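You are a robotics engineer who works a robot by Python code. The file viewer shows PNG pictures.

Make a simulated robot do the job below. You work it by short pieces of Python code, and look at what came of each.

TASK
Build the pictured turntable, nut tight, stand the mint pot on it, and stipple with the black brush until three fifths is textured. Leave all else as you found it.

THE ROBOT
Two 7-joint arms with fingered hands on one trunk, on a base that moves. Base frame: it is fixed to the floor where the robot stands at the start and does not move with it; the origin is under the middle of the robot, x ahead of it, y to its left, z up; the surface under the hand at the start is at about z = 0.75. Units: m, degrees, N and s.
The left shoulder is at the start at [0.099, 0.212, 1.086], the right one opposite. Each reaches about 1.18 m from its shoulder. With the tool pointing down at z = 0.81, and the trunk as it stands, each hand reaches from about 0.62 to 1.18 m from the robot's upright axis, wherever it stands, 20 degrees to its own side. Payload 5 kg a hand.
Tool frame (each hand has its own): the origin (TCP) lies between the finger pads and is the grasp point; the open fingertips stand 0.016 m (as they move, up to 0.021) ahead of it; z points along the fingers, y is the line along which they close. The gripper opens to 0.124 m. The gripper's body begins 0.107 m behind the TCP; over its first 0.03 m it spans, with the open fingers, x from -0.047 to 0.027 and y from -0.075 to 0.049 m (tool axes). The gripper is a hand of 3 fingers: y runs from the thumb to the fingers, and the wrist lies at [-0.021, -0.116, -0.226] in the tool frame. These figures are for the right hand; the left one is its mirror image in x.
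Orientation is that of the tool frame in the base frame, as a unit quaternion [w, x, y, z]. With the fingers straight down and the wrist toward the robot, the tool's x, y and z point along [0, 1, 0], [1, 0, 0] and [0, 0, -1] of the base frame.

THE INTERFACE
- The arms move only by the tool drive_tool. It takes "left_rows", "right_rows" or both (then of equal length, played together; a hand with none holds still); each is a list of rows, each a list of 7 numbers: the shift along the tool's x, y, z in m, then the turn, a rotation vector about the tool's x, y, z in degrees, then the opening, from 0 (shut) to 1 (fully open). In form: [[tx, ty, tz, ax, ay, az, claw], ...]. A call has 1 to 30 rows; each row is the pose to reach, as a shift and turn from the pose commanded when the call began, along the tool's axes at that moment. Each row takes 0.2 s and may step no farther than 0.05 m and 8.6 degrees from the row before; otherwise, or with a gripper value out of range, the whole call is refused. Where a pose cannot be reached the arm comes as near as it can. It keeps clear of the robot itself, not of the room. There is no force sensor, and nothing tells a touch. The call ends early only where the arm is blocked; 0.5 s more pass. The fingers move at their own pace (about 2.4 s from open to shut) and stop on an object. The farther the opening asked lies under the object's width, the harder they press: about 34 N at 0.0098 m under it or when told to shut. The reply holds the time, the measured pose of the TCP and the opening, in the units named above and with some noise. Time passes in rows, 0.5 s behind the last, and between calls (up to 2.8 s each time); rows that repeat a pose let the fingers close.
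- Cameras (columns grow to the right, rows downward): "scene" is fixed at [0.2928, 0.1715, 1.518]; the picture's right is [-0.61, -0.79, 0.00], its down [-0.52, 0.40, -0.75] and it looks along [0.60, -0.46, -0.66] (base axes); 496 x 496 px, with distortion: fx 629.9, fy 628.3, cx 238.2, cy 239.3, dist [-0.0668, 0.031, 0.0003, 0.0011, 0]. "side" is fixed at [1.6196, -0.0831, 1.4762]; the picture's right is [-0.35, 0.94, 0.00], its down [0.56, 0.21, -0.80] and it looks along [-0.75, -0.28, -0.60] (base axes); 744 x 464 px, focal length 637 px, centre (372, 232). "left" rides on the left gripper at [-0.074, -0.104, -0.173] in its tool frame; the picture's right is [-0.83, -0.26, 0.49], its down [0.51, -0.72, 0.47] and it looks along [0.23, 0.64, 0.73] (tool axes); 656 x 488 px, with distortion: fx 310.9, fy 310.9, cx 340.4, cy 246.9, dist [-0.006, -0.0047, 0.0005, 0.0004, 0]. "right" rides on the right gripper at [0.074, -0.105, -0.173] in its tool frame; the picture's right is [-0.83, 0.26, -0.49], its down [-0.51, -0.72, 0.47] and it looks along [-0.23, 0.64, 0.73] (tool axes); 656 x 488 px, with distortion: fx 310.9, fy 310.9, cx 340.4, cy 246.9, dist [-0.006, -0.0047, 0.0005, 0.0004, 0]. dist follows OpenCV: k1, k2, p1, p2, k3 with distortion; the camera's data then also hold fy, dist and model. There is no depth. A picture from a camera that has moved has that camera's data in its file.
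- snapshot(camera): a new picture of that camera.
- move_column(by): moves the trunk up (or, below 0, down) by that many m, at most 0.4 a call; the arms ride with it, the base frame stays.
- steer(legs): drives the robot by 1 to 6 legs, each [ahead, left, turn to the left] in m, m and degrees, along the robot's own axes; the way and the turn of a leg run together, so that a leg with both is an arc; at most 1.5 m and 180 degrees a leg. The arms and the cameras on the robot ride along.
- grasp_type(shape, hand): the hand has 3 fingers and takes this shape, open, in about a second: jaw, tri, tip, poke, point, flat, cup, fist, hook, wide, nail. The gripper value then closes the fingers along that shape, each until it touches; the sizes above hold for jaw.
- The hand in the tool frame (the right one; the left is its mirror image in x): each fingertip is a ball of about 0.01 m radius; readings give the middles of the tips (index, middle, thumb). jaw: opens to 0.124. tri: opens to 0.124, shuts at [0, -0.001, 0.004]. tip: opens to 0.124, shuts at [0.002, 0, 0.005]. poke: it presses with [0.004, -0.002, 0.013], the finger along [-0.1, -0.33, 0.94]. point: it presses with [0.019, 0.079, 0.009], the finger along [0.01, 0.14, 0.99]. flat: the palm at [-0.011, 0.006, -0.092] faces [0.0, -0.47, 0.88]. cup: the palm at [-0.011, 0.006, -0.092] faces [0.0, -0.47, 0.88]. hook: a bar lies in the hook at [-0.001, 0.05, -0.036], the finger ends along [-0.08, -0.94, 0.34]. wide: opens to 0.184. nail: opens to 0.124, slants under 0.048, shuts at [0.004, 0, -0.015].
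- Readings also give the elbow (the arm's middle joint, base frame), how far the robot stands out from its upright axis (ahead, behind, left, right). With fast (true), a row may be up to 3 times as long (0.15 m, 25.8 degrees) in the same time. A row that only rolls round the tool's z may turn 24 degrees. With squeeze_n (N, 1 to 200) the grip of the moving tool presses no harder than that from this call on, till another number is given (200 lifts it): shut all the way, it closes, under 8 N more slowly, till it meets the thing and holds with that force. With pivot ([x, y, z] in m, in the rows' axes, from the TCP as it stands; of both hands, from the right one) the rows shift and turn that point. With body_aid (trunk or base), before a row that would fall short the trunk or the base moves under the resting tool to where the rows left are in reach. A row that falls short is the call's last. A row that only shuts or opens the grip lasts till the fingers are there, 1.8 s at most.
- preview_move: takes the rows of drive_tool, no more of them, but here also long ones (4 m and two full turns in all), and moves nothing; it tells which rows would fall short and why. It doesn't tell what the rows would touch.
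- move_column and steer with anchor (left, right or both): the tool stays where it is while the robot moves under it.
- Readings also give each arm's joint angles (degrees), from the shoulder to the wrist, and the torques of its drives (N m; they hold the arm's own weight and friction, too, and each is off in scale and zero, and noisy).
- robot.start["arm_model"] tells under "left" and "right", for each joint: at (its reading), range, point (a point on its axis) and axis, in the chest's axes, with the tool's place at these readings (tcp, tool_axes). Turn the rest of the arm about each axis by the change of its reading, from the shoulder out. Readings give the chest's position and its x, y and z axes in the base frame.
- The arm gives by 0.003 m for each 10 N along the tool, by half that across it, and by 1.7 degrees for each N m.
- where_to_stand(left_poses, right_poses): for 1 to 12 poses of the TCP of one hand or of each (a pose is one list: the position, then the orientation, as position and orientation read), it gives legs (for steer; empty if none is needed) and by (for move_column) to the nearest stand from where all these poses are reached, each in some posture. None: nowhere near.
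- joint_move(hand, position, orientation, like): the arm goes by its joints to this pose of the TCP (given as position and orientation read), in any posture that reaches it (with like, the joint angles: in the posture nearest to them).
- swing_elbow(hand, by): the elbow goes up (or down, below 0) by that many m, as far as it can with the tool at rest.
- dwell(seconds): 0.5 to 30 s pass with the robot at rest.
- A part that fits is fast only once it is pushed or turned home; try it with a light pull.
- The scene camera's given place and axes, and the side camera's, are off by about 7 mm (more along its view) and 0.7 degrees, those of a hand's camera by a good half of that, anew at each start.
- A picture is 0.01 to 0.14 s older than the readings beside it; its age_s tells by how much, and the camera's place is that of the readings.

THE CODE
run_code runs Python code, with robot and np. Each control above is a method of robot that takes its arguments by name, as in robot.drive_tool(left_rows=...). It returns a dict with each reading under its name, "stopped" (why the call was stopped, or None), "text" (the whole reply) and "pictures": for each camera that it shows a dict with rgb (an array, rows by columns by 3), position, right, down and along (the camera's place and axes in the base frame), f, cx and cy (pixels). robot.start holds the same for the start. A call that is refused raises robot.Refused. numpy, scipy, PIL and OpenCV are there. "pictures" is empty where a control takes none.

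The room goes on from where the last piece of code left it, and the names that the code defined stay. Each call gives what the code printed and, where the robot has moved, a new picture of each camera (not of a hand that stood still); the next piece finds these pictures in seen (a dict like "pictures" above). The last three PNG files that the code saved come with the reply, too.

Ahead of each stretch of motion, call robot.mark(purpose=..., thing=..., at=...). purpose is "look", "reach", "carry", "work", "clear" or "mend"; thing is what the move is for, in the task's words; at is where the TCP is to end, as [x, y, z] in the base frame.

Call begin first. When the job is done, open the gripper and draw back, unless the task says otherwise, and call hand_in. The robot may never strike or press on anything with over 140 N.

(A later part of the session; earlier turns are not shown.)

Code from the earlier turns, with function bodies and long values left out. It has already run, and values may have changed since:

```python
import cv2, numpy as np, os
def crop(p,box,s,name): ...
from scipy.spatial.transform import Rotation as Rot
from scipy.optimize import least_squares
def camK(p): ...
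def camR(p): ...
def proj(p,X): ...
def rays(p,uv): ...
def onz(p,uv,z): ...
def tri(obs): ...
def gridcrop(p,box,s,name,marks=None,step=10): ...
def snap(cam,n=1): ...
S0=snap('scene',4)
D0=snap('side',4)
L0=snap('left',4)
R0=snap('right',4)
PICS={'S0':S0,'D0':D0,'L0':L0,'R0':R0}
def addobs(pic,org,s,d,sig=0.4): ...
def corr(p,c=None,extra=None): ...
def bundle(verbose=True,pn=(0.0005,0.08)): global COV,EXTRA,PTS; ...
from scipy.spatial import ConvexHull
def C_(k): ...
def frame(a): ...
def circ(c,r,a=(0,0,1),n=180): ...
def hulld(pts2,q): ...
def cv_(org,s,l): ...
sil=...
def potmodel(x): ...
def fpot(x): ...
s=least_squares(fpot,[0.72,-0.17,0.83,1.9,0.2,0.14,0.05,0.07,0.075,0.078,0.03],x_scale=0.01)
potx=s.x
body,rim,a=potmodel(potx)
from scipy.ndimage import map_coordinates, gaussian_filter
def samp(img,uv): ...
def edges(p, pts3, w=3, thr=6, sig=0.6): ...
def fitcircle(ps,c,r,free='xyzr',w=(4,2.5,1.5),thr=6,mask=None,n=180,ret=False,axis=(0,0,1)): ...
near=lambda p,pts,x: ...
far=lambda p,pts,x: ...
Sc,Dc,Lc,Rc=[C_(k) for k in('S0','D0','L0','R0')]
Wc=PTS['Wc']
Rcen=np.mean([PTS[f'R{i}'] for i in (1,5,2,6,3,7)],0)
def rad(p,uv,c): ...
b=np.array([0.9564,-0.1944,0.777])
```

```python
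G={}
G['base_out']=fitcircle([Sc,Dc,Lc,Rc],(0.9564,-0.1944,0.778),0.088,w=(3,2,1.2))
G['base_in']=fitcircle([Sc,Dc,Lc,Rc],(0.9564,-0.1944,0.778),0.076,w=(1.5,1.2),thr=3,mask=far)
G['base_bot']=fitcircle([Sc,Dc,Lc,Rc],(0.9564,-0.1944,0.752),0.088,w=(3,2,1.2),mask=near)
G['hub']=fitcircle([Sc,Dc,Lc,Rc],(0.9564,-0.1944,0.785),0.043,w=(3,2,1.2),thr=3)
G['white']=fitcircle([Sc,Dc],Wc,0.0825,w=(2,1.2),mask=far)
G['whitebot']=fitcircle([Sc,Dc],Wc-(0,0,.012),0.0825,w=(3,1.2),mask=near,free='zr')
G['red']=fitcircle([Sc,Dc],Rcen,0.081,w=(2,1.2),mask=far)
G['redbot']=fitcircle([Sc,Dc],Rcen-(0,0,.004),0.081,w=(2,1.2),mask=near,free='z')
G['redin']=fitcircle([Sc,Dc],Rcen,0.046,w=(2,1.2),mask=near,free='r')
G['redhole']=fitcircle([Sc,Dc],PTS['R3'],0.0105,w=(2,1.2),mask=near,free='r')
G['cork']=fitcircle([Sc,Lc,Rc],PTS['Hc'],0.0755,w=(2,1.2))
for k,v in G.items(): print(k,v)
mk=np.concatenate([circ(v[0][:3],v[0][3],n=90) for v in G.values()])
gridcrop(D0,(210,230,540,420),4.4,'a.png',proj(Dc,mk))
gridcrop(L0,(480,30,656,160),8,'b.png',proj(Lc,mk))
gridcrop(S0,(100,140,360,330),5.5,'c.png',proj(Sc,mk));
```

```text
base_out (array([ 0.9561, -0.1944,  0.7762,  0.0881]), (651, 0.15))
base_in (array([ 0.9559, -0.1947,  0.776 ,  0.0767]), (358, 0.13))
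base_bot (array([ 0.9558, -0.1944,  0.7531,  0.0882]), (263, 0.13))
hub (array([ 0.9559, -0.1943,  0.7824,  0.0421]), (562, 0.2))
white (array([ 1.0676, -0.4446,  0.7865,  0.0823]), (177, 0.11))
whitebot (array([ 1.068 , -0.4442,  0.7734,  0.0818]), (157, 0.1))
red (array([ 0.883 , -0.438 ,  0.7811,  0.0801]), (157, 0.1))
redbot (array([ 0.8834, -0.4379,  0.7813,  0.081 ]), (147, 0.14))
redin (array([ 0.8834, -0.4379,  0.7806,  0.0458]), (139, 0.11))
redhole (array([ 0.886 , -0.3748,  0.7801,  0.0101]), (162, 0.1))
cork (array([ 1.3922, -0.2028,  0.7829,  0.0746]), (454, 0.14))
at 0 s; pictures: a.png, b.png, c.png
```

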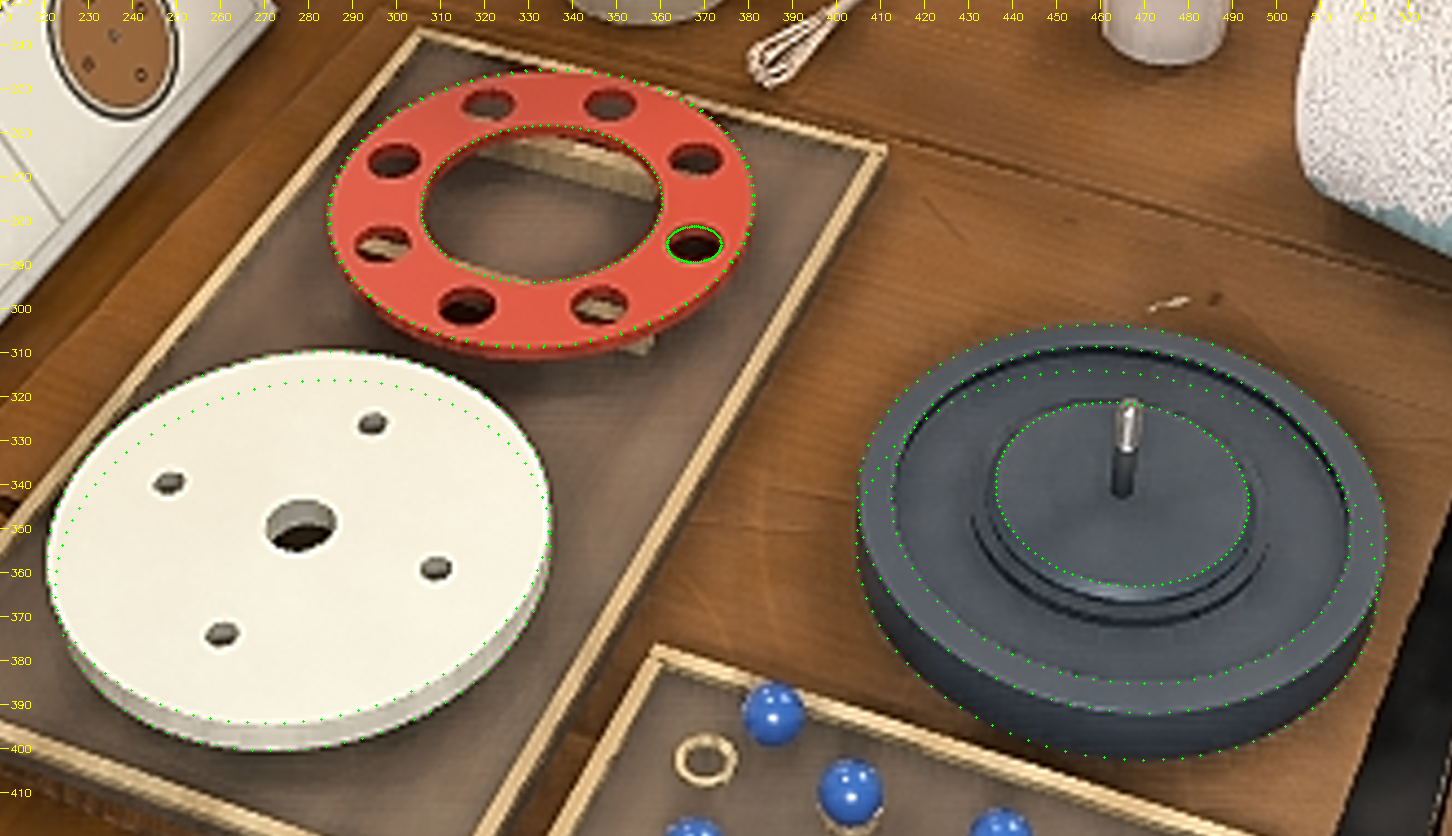

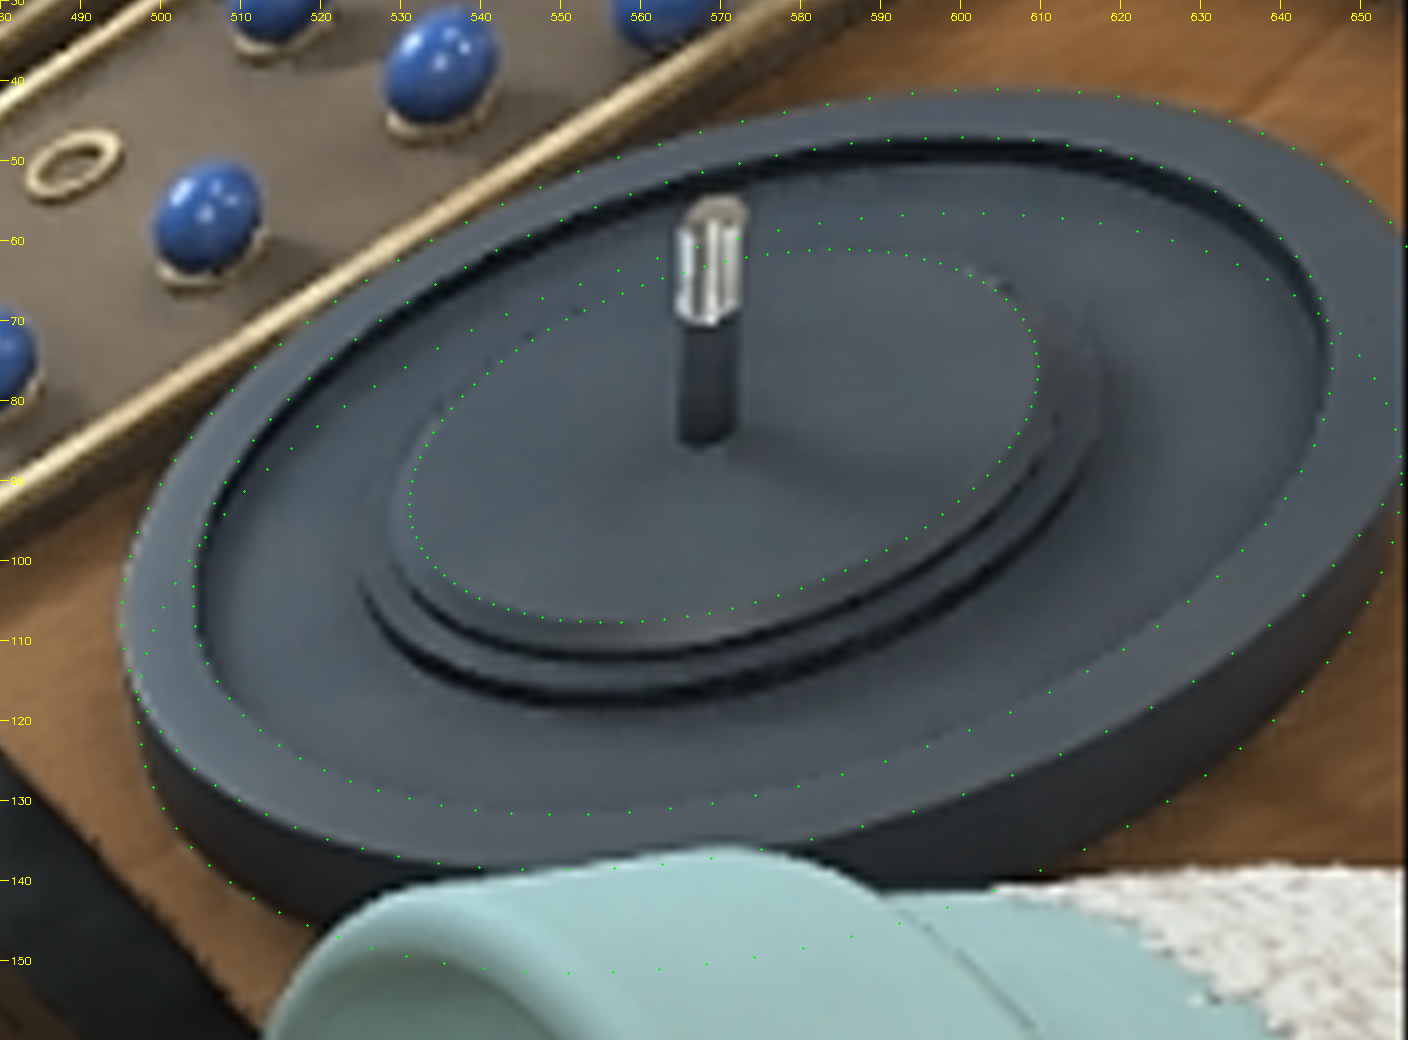

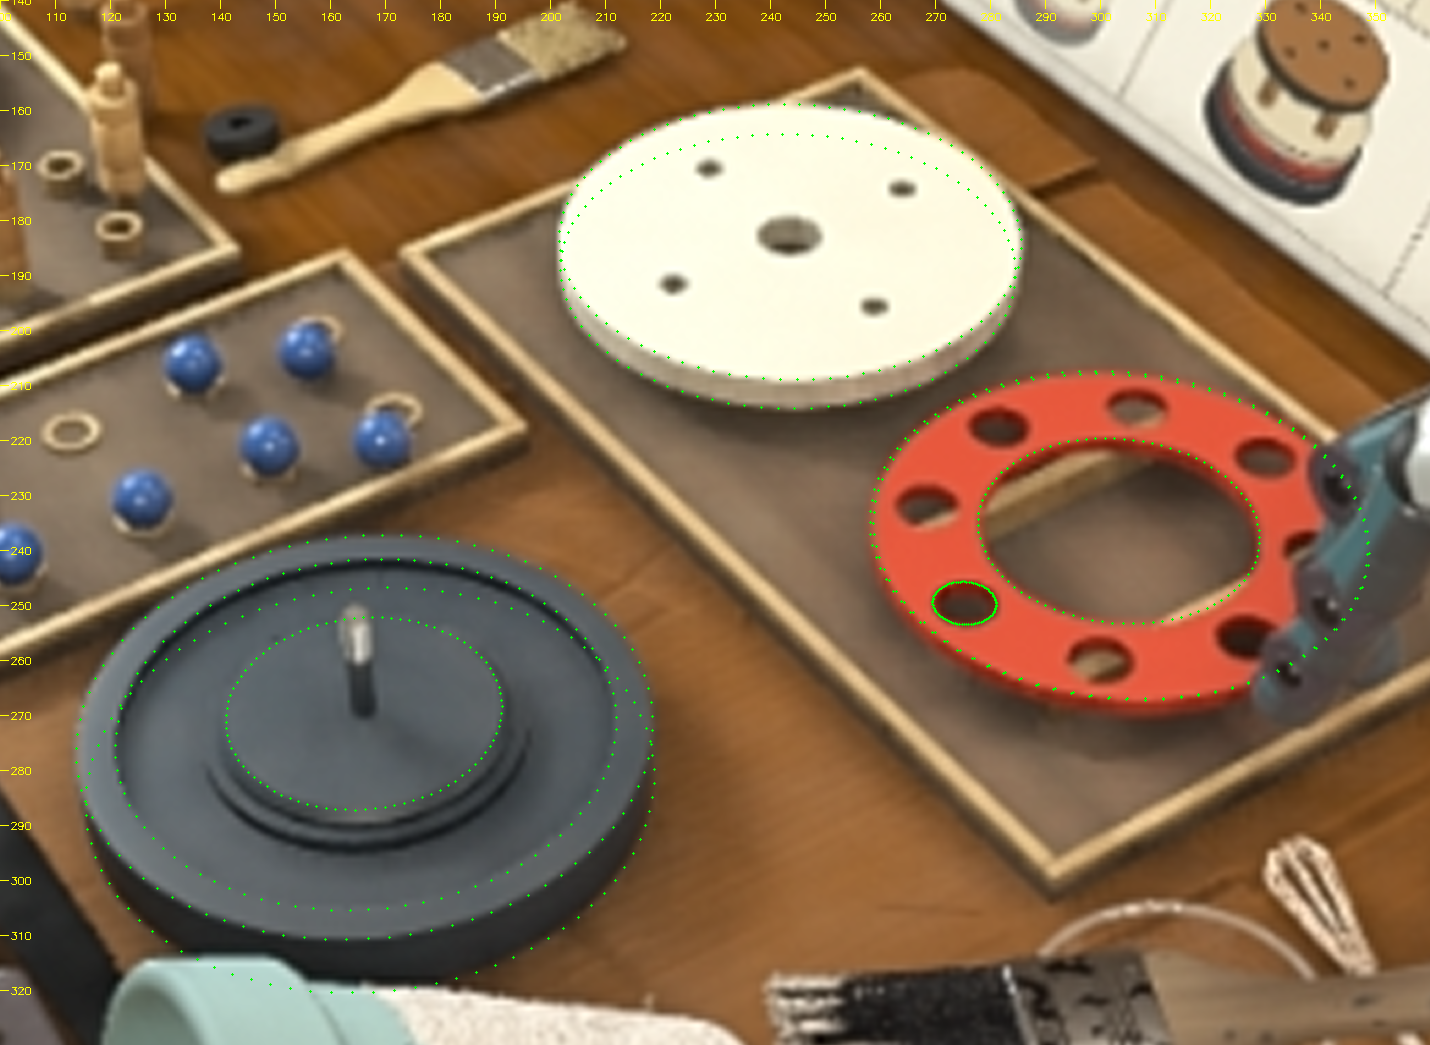

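```python
gridcrop(L0,(0,0,656,488),2.2,'a.png',step=40)
gridcrop(R0,(0,0,656,488),2.2,'b.png',step=40)
gridcrop(D0,(0,0,744,464),2,'c.png',step=40)
print(onz(Lc,[(330,226),(445,152),(280,262),(172,400),(168,485),(428,170),(612,442),(656,450)],0))
print(onz(Rc,[(62,26),(200,110)],0))
print('table',onz(Lc,[(351,14),(420,80),(505,170)],0.75),onz(Sc,[(232,484),(496,333),(100,316)],0.75),onz(Rc,[(351,9),(512,145)],0.75))
```

```text
[[ 1.7757  0.4466  0.    ]
 [ 1.7804 -0.23    0.    ]
 [ 1.7482  0.7911  0.    ]
 [ 1.3124  1.5924  0.    ]
 [ 0.9363  1.5739  0.    ]
 [ 1.7386 -0.1177  0.    ]
 [ 0.5851 -0.0672  0.    ]
 [ 0.5435 -0.1382  0.    ]]
[[1.7424 0.9387 0.    ]
 [1.7707 0.3061 0.    ]]
table [[ 1.7509 -0.101   0.75  ]
 [ 1.2198 -0.089   0.75  ]
 [ 0.9119 -0.0746  0.75  ]] [[ 0.5974 -0.0641  0.75  ]
 [ 0.5453 -0.5552  0.75  ]
 [ 0.957  -0.0651  0.75  ]] [[ 1.762  -0.1073  0.75  ]
 [ 1.7439 -0.8743  0.75  ]]
at 0 s; pictures: a.png, b.png, c.png
```

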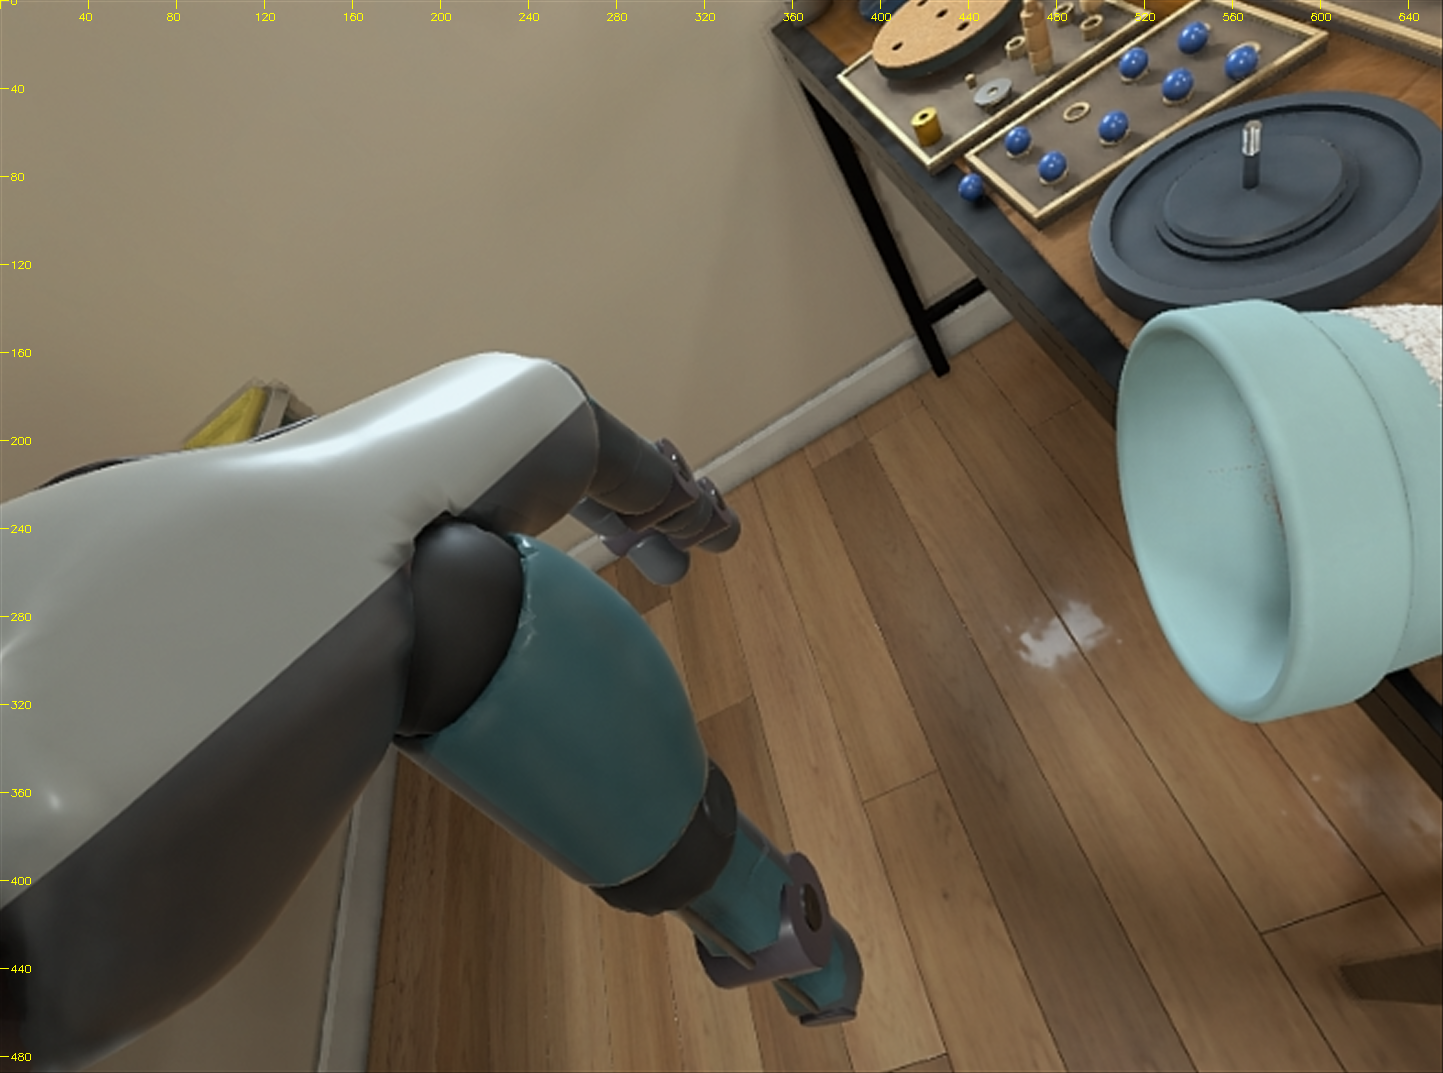

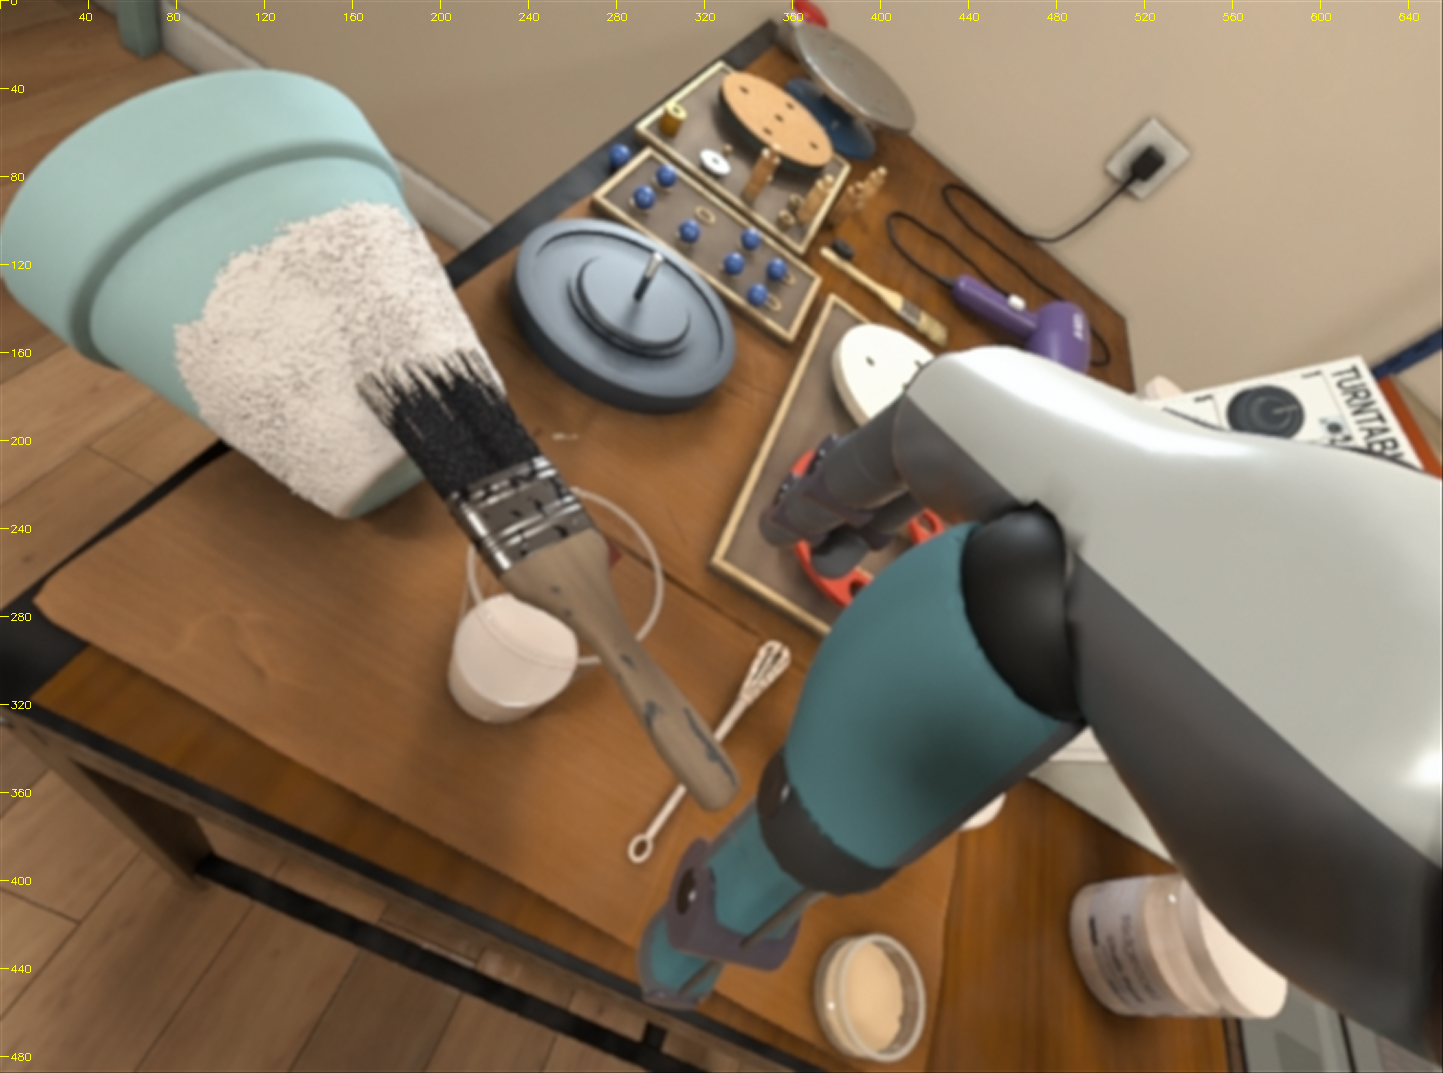

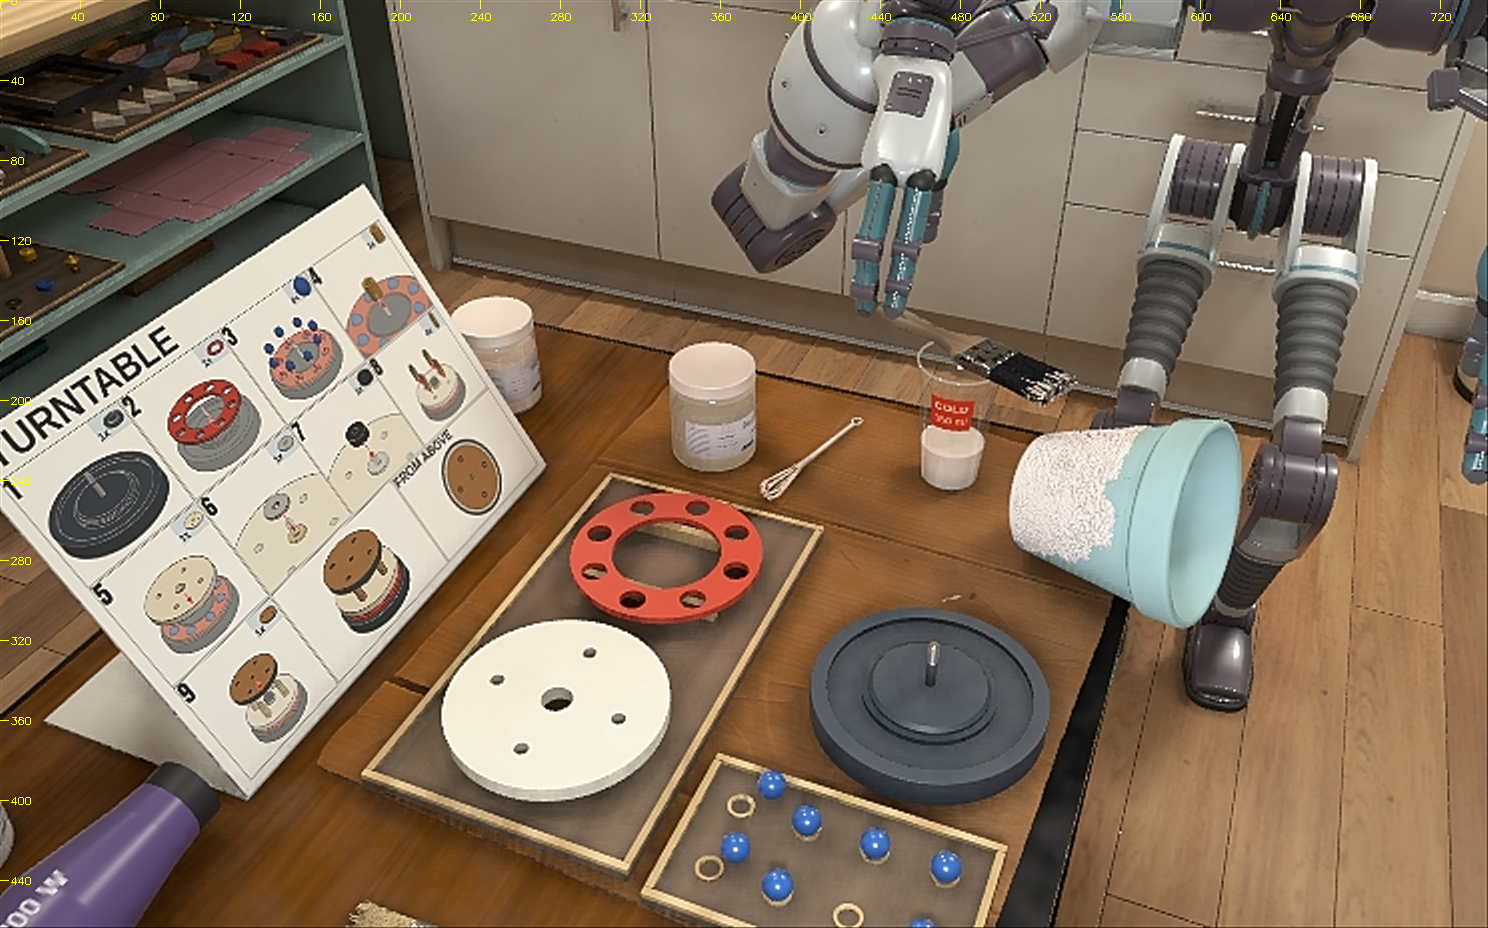

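```python
AM=robot.start['arm_model']
def rv2m(v):
    th=np.linalg.norm(v)
    if th<1e-12: return np.eye(3)
    k=v/th;K=np.array([[0,-k[2],k[1]],[k[2],0,-k[0]],[-k[1],k[0],0]]);return np.eye(3)+np.sin(th)*K+(1-np.cos(th))*K@K
def fk(h,q,chest):
    m=AM[h];R=np.eye(3);t=np.zeros(3);pts=[];axs=[]
    for i in range(7):
        p=np.array(m['point'][i]);a=np.array(m['axis'][i]);a=a/np.linalg.norm(a)
        pts.append(R@p+t);axs.append(R@a)
        Ri=rv2m(a*np.radians(q[i]-m['at'][i])); t=R@(p-Ri@p)+t; R=R@Ri
    cp,cR=chest
    tcp=cp+cR@(R@np.array(m['tcp'])+t); TR=cR@R@np.array(m['tool_axes']).T
    return tcp,TR,cp+np.array(pts)@cR.T,np.array(axs)@cR.T
def chest_of(r): return np.array(r['chest position']),np.array(r['chest axes']).T
def q2R(q): return Rot.from_quat([q[1],q[2],q[3],q[0]]).as_matrix()
def R2q(R): x=Rot.from_matrix(R).as_quat(); return [float(x[3]),float(x[0]),float(x[1]),float(x[2])]
ch0=chest_of(robot.start)
for h in('left','right'):
    t,TR,pts,_=fk(h,robot.start[h+'_joint angles'],ch0);print(t,robot.start[h+'_position']);print(pts)
def ik(h,p,R,chest,q0,it=60,margin=2):
    lo,hi=np.array(AM[h]['range']).T;lo=lo+margin;hi=hi-margin;q=np.clip(np.array(q0,float),lo,hi)
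    for k in range(it):
        t,TR,pts,axs=fk(h,q,chest)
        e=np.r_[p-t,0.3*Rot.from_matrix(R@TR.T).as_rotvec()]
        if np.linalg.norm(e)<2e-4: break
        J=np.r_[np.cross(axs,t-pts).T,0.3*axs.T]
        w=np.ones(7)
        for _ in range(3):
            Jw=J*w;dq=w*(Jw.T@np.linalg.solve(Jw@Jw.T+1e-4*np.eye(6),e));dq=np.degrees(dq)
            bad=((q<=lo+1e-6)&(dq<0))|((q>=hi-1e-6)&(dq>0))
            if not (bad&(w>0)).any(): break
            w[bad]=0
        s=np.abs(dq).max()
        if s>15: dq*=15/s
        q=np.clip(q+dq,lo,hi)
    return q,np.linalg.norm(e)
def Rdown(yaw,tilt=0,roll=0):
    # yaw: heading (deg) of the tool's y (thumb->fingers); tilt: fingers lean forward; roll: about the tool's y
    R0=np.array([[0,1,0],[1,0,0],[0,0,-1.]]).T
    return Rot.from_euler('z',yaw,degrees=True).as_matrix()@Rot.from_euler('y',-tilt,degrees=True).as_matrix()@R0@Rot.from_euler('y',roll,degrees=True).as_matrix()
def chest_at(x,y,hd,ch=ch0):
    Rz=Rot.from_euler('z',hd,degrees=True).as_matrix();return np.array([x,y,0])+Rz@ch[0],Rz@ch[1]
def yawrange(h,p,chest,y0,tilt=0):
    qm=[60,30,-20,90,30,-80,40]
    q0,e=ik(h,np.array(p),Rdown(y0,tilt),chest,qm,150)
    if e>1e-3: return None
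    out=[]
    for sg in(-1,1):
        q=q0;a=0
        while abs(a)<200:
            q2,e=ik(h,np.array(p),Rdown(y0+a+sg*10,tilt),chest,q)
            if e>1e-3: break
            q=q2;a+=sg*10
        out.append(y0+a)
    return out,np.round(q0),np.round(fk(h,q0,chest)[2][3],2)
for st in [(1.0,0.5,-90),(1.0,0.6,-90),(1.0,0.68,-90)]:
    ch=chest_at(*st);print(st)
    for nm,h,p in [('base','left',(0.956,-0.194,0.81)),('base','right',(0.956,-0.194,0.81)),('cage','right',(0.883,-0.438,0.78)),('white','left',(1.068,-0.444,0.78)),('ball1','left',(1.15,-0.103,0.76)),('cork','left',(1.39,-0.2,0.78)),('nut','left',(1.275,-0.339,0.76)),('brush','right',(0.62,-0.3,0.88))]:
        print('  ',nm,h,yawrange(h,p,ch,-90))
```

```text
[0.7205 0.1399 0.9537] [0.7183, 0.1399, 0.9533]
[[0.0992 0.1277 1.0869]
 [0.0992 0.2115 1.0869]
 [0.1997 0.2846 1.0149]
 [0.4594 0.439  0.8662]
 [0.5296 0.3551 0.9627]
 [0.605  0.1613 1.1794]
 [0.638  0.1613 1.1354]]
[ 0.6191 -0.3136  0.9404] [0.6186, -0.3133, 0.9403]
[[ 0.0992 -0.1282  1.0869]
 [ 0.0992 -0.2119  1.0869]
 [ 0.1563 -0.3121  1.0015]
 [ 0.3201 -0.5446  0.8209]
 [ 0.4001 -0.4893  0.9294]
 [ 0.5032 -0.3354  1.1659]
 [ 0.5364 -0.3353  1.1219]]
(1.0, 0.5, -90)
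   base left ([-290, 20], array([  78.,   12.,  -43.,  118.,   13., -113.,   49.]), array([1.29, 0.06, 0.75]))
   base right ([-200, 110], array([  75.,   21.,  -37.,  123.,   19., -111.,   45.]), array([0.64, 0.09, 0.75]))
   cage right ([-190, 30], array([ 87.,  18., -34.,  84.,  23., -86.,  30.]), array([0.66, 0.02, 0.82]))
   white left ([-200, 0], array([ 89.,  14., -36.,  82.,  21., -87.,  32.]), array([1.31, 0.01, 0.83]))
   ball1 left ([-290, -10], array([  59.,   35.,  -28.,  137.,   22., -105.,   45.]), array([1.47, 0.22, 0.73]))
   cork left ([-290, 30], array([ 54.,  52.,  -7., 119.,  44., -85.,  27.]), array([1.59, 0.28, 0.81]))
   nut left ([-280, 20], array([ 73.,  35., -24., 102.,  32., -87.,  26.]), array([1.47, 0.13, 0.79]))
   brush right ([-230, 100], array([ 77.,  44., -15., 105.,  44., -94.,  21.]), array([0.46, 0.15, 0.85]))
(1.0, 0.6, -90)
   base left ([-290, 30], array([  83.,   10.,  -42.,  104.,   15., -104.,   44.]), array([1.28, 0.13, 0.78]))
   base right ([-210, 110], array([  81.,   18.,  -37.,  108.,   20., -103.,   41.]), array([0.66, 0.16, 0.78]))
   cage right ([-160, -20], array([ 97.,  12., -35.,  61.,  23., -76.,  23.]), array([0.71, 0.07, 0.88]))
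   white left ([-150, -20], array([ 98.,   8., -36.,  57.,  21., -75.,  25.]), array([1.26, 0.07, 0.89]))
   ball1 left ([-290, 0], array([  66.,   31.,  -29.,  123.,   23., -100.,   40.]), array([1.44, 0.26, 0.74]))
   cork left ([-280, 50], array([ 68.,  45., -15., 104.,  41., -84.,  21.]), array([1.54, 0.29, 0.81]))
   nut left ([-200, 50], array([ 83.,  29., -27.,  83.,  31., -81.,  20.]), array([1.43, 0.17, 0.82]))
   brush right ([-240, 30], array([ 87.,  38., -21.,  88.,  40., -90.,  15.]), array([0.51, 0.18, 0.87]))
(1.0, 0.68, -90)
   base left ([-250, -40], array([ 88.,   8., -41.,  90.,  16., -96.,  40.]), array([1.26, 0.19, 0.82]))
   base right ([-150, 100], array([ 86.,  16., -37.,  95.,  20., -96.,  37.]), array([0.68, 0.2 , 0.81]))
   cage right ([-120, -70], array([110.,   3., -34.,  29.,  25., -61.,  15.]), array([0.78, 0.11, 0.98]))
   white left ([-100, -80], array([114.,  -3., -34.,  17.,  24., -56.,  15.]), array([1.17, 0.11, 1.02]))
   ball1 left ([-290, 30], array([ 73.,  28., -30., 111.,  24., -95.,  36.]), array([1.42, 0.3 , 0.76]))
   cork left ([-240, 90], array([ 77.,  40., -20.,  91.,  39., -82.,  16.]), array([1.51, 0.31, 0.82]))
   nut left ([-160, 0], array([ 92.,  23., -29.,  65.,  30., -74.,  15.]), array([1.38, 0.19, 0.86]))
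   brush right ([-210, -20], array([ 96.,  32., -24.,  72.,  37., -84.,  10.]), array([0.55, 0.21, 0.9 ]))
at 0 s; pictures: none, as the robot has not moved
```

```python
def chest_guess(x,z,pitch): return np.array([x,0,z]),Rot.from_euler('y',pitch,degrees=True).as_matrix()
for cg in [chest_guess(0.04,1.25,18),chest_guess(0.0,1.33,8)]:
  for st in [(1.0,0.42,-90),(1.0,0.5,-90)]:
    ch=chest_at(*st,cg);print(st,cg[0])
    for nm,h,p in [('base','left',(0.956,-0.194,0.81)),('base','right',(0.956,-0.194,0.81)),('cage','right',(0.883,-0.438,0.78)),('cage','left',(0.883,-0.438,0.78)),('white','left',(1.068,-0.444,0.78)),('ball1','left',(1.15,-0.103,0.76)),('cork','left',(1.39,-0.2,0.78)),('nut','left',(1.275,-0.339,0.76)),('brush','right',(0.62,-0.3,0.88))]:
        print('  ',nm,h,yawrange(h,p,ch,-90))
print(robot.where_to_stand(left_poses=[[1.068,-0.444,0.78]+R2q(Rdown(-90)),[1.39,-0.2,0.78]+R2q(Rdown(-90)),[0.956,-0.194,0.81]+R2q(Rdown(-90))],right_poses=[[0.883,-0.438,0.78]+R2q(Rdown(-90))])['text'])
```

```text
(1.0, 0.42, -90) [0.04 0.   1.25]
   base left ([-290, -30], array([ 46.,  17., -50., 117.,   4., -99.,  52.]), array([1.32, 0.12, 0.84]))
   base right ([-160, 110], array([ 42.,  25., -43., 122.,   9., -96.,  49.]), array([0.61, 0.15, 0.85]))
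   cage right ([-220, 40], array([ 57.,  21., -37.,  85.,  18., -75.,  34.]), array([0.64, 0.05, 0.91]))
   cage left ([-200, -10], array([ 64.,   2., -47.,  72.,   8., -77.,  45.]), array([ 1.2 , -0.  ,  0.93]))
   white left ([-210, 30], array([ 59.,  17., -40.,  83.,  16., -76.,  36.]), array([1.33, 0.03, 0.91]))
   ball1 left ([-290, 0], array([ 24.,  38., -34., 133.,   9., -86.,  48.]), array([1.49, 0.29, 0.86]))
   cork left ([-290, 50], array([ 20.,  53., -11., 117.,  36., -67.,  30.]), array([1.59, 0.32, 0.95]))
   nut left ([-290, 40], array([ 42.,  37., -27., 100.,  26., -72.,  29.]), array([1.48, 0.17, 0.9 ]))
   brush right ([-220, 110], array([ 41.,  48., -16., 109.,  40., -79.,  25.]), array([0.44, 0.2 , 0.96]))
(1.0, 0.5, -90) [0.04 0.   1.25]
   base left ([-290, -30], array([ 51.,  15., -47., 107.,   7., -93.,  49.]), array([1.31, 0.16, 0.87]))
   base right ([-160, 110], array([ 48.,  23., -41., 111.,  12., -91.,  45.]), array([0.63, 0.19, 0.87]))
   cage right ([-180, -10], array([ 65.,  16., -38.,  68.,  20., -68.,  29.]), array([0.68, 0.08, 0.95]))
   cage left ([-160, -40], array([ 72.,  -3., -46.,  53.,  11., -67.,  41.]), array([1.16, 0.04, 0.98]))
   white left ([-170, -10], array([ 67.,  12., -40.,  65.,  18., -68.,  31.]), array([1.29, 0.07, 0.95]))
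   ball1 left ([-290, 0], array([ 32.,  35., -34., 123.,  13., -84.,  44.]), array([1.47, 0.31, 0.86]))
   cork left ([-290, 110], array([ 32.,  48., -17., 106.,  36., -68.,  25.]), array([1.56, 0.33, 0.93]))
   nut left ([-220, 70], array([ 51.,  32., -29.,  87.,  27., -69.,  25.]), array([1.45, 0.19, 0.91]))
   brush right ([-290, 90], array([ 51.,  43., -21.,  96.,  39., -77.,  20.]), array([0.47, 0.22, 0.96]))
(1.0, 0.42, -90) [0.   0.   1.33]
   base left ([-290, -20], array([ 34.,  17., -50., 107.,   2., -87.,  52.]), array([1.32, 0.17, 0.92]))
   base right ([-170, 110], array([ 30.,  24., -44., 111.,   7., -84.,  48.]), array([0.61, 0.21, 0.93]))
   cage right ([-190, 0], array([ 48.,  17., -39.,  70.,  17., -63.,  32.]), array([0.67, 0.08, 0.99]))
   cage left ([-170, -40], array([ 55.,  -2., -48.,  55.,   7., -64.,  45.]), array([1.17, 0.03, 1.02]))
   white left ([-180, 0], array([ 50.,  13., -41.,  67.,  15., -64.,  34.]), array([1.3 , 0.06, 1.  ]))
   ball1 left ([-290, 10], array([ 14.,  36., -36., 121.,   6., -75.,  47.]), array([1.48, 0.33, 0.93]))
   cork left ([-290, 110], array([ 14.,  48., -18., 106.,  32., -59.,  27.]), array([1.56, 0.33, 1.01]))
   nut left ([-240, 90], array([ 34.,  33., -31.,  87.,  24., -62.,  27.]), array([1.45, 0.19, 0.97]))
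   brush right ([-290, 100], array([ 32.,  45., -21.,  99.,  36., -70.,  23.]), array([0.46, 0.23, 1.02]))
(1.0, 0.5, -90) [0.   0.   1.33]
   base left ([-290, -10], array([ 40.,  14., -48.,  96.,   5., -82.,  49.]), array([1.3 , 0.21, 0.94]))
   base right ([-180, 110], array([ 37.,  21., -43., 100.,  10., -80.,  45.]), array([0.64, 0.24, 0.94]))
   cage right ([-150, -40], array([ 58.,  10., -39.,  49.,  20., -55.,  26.]), array([0.73, 0.1 , 1.04]))
   cage left ([-120, -80], array([ 68., -12., -45.,  22.,  12., -47.,  38.]), array([1.08, 0.07, 1.12]))
   white left ([-130, -40], array([ 60.,   6., -41.,  45.,  18., -54.,  28.]), array([1.24, 0.09, 1.06]))
   ball1 left ([-290, 20], array([ 22.,  33., -36., 111.,  10., -73.,  44.]), array([1.45, 0.35, 0.93]))
   cork left ([-270, 110], array([ 25.,  43., -22.,  94.,  33., -60.,  22.]), array([1.53, 0.34, 1.  ]))
   nut left ([-170, 20], array([ 43.,  27., -33.,  72.,  26., -58.,  22.]), array([1.41, 0.2 , 0.99]))
   brush right ([-250, 30], array([ 42.,  39., -25.,  85.,  36., -68.,  18.]), array([0.5 , 0.24, 1.03]))
legs: [[0.6, 0.225, 0.0], [0.0, 0.0, -30.0]]
by: -0.1
at 0 s; pictures: scene, side
```

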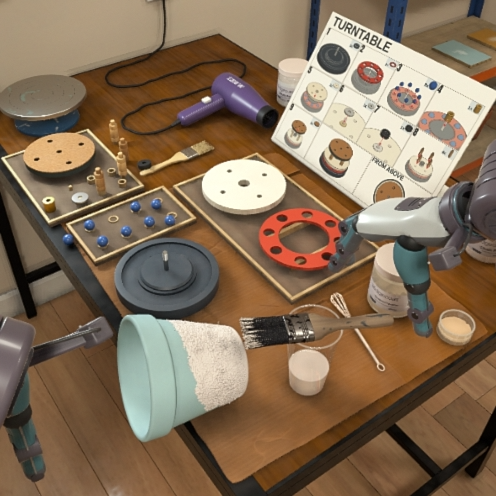

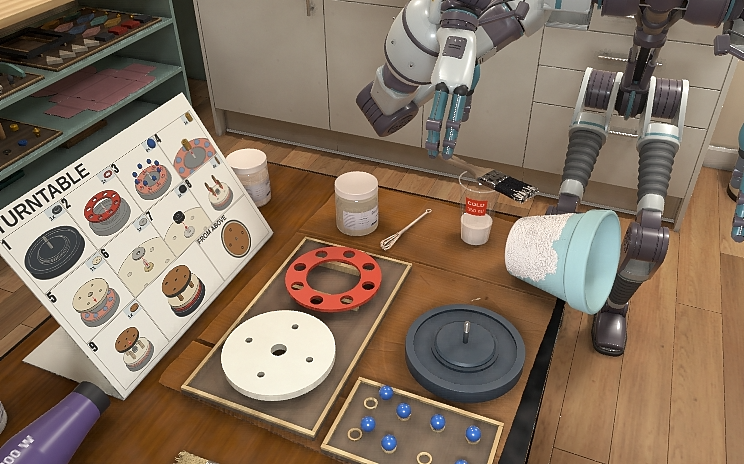

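```python
LAST=dict(robot.start)
def upd(r):
    global LAST
    LAST=r
    if r.get('stopped'): print('STOPPED:',r['stopped'])
    return r
robot.mark(purpose='reach',thing='red cage of the turntable',at=[0.883,-0.438,0.79])
r=upd(robot.move_column(by=0.2)); print(r['text'])
```

```text
t: 3.0
left_position: [0.7208, 0.1398, 1.1525]
left_orientation: [0.003, 0.707, 0.707, -0.002]
left_width: 0.1235
left_shape: jaw
left_fingertips: [[-0.0083, 0.0712, 0.0049], [0.0164, 0.0724, 0.005], [0.0006, -0.072, 0.0022]]
left_joint angles: [77.4, 26.7, -28.8, 115.2, 34.9, -114.1, 39.8]
left_joint torques: [33.77, 2.8, 13.06, 7.06, -0.49, 0.59, -0.38]
left_elbow: [0.4343, 0.4098, 1.0559]
right_position: [0.6183, -0.3139, 1.1379]
right_orientation: [-0.001, 0.707, 0.707, -0.002]
right_width: 0.1237
right_shape: jaw
right_fingertips: [[0.009, 0.0707, 0.0046], [-0.0161, 0.0726, 0.0052], [-0.0001, -0.0719, 0.0017]]
right_joint angles: [62.1, 49.6, -12.0, 128.4, 52.1, -107.9, 37.3]
right_joint torques: [29.98, 19.37, 13.1, 4.23, -0.71, 1.06, 0.09]
right_elbow: [0.2873, -0.5716, 1.0595]
trunk travel left (down, up): [-0.475, 0.088]
robot x, y, heading: [0.0038, 0.0021, -0.0]
stands out: [0.817, 0.26, 0.501, 0.668]
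chest position: [0.0438, -0.0006, 1.2909]
chest axes: [[0.9192, 0.0, -0.3939], [0.0, 1.0, -0.0001], [0.3939, 0.0001, 0.9192]]
at 3 s; pictures: scene, right, left, side
```

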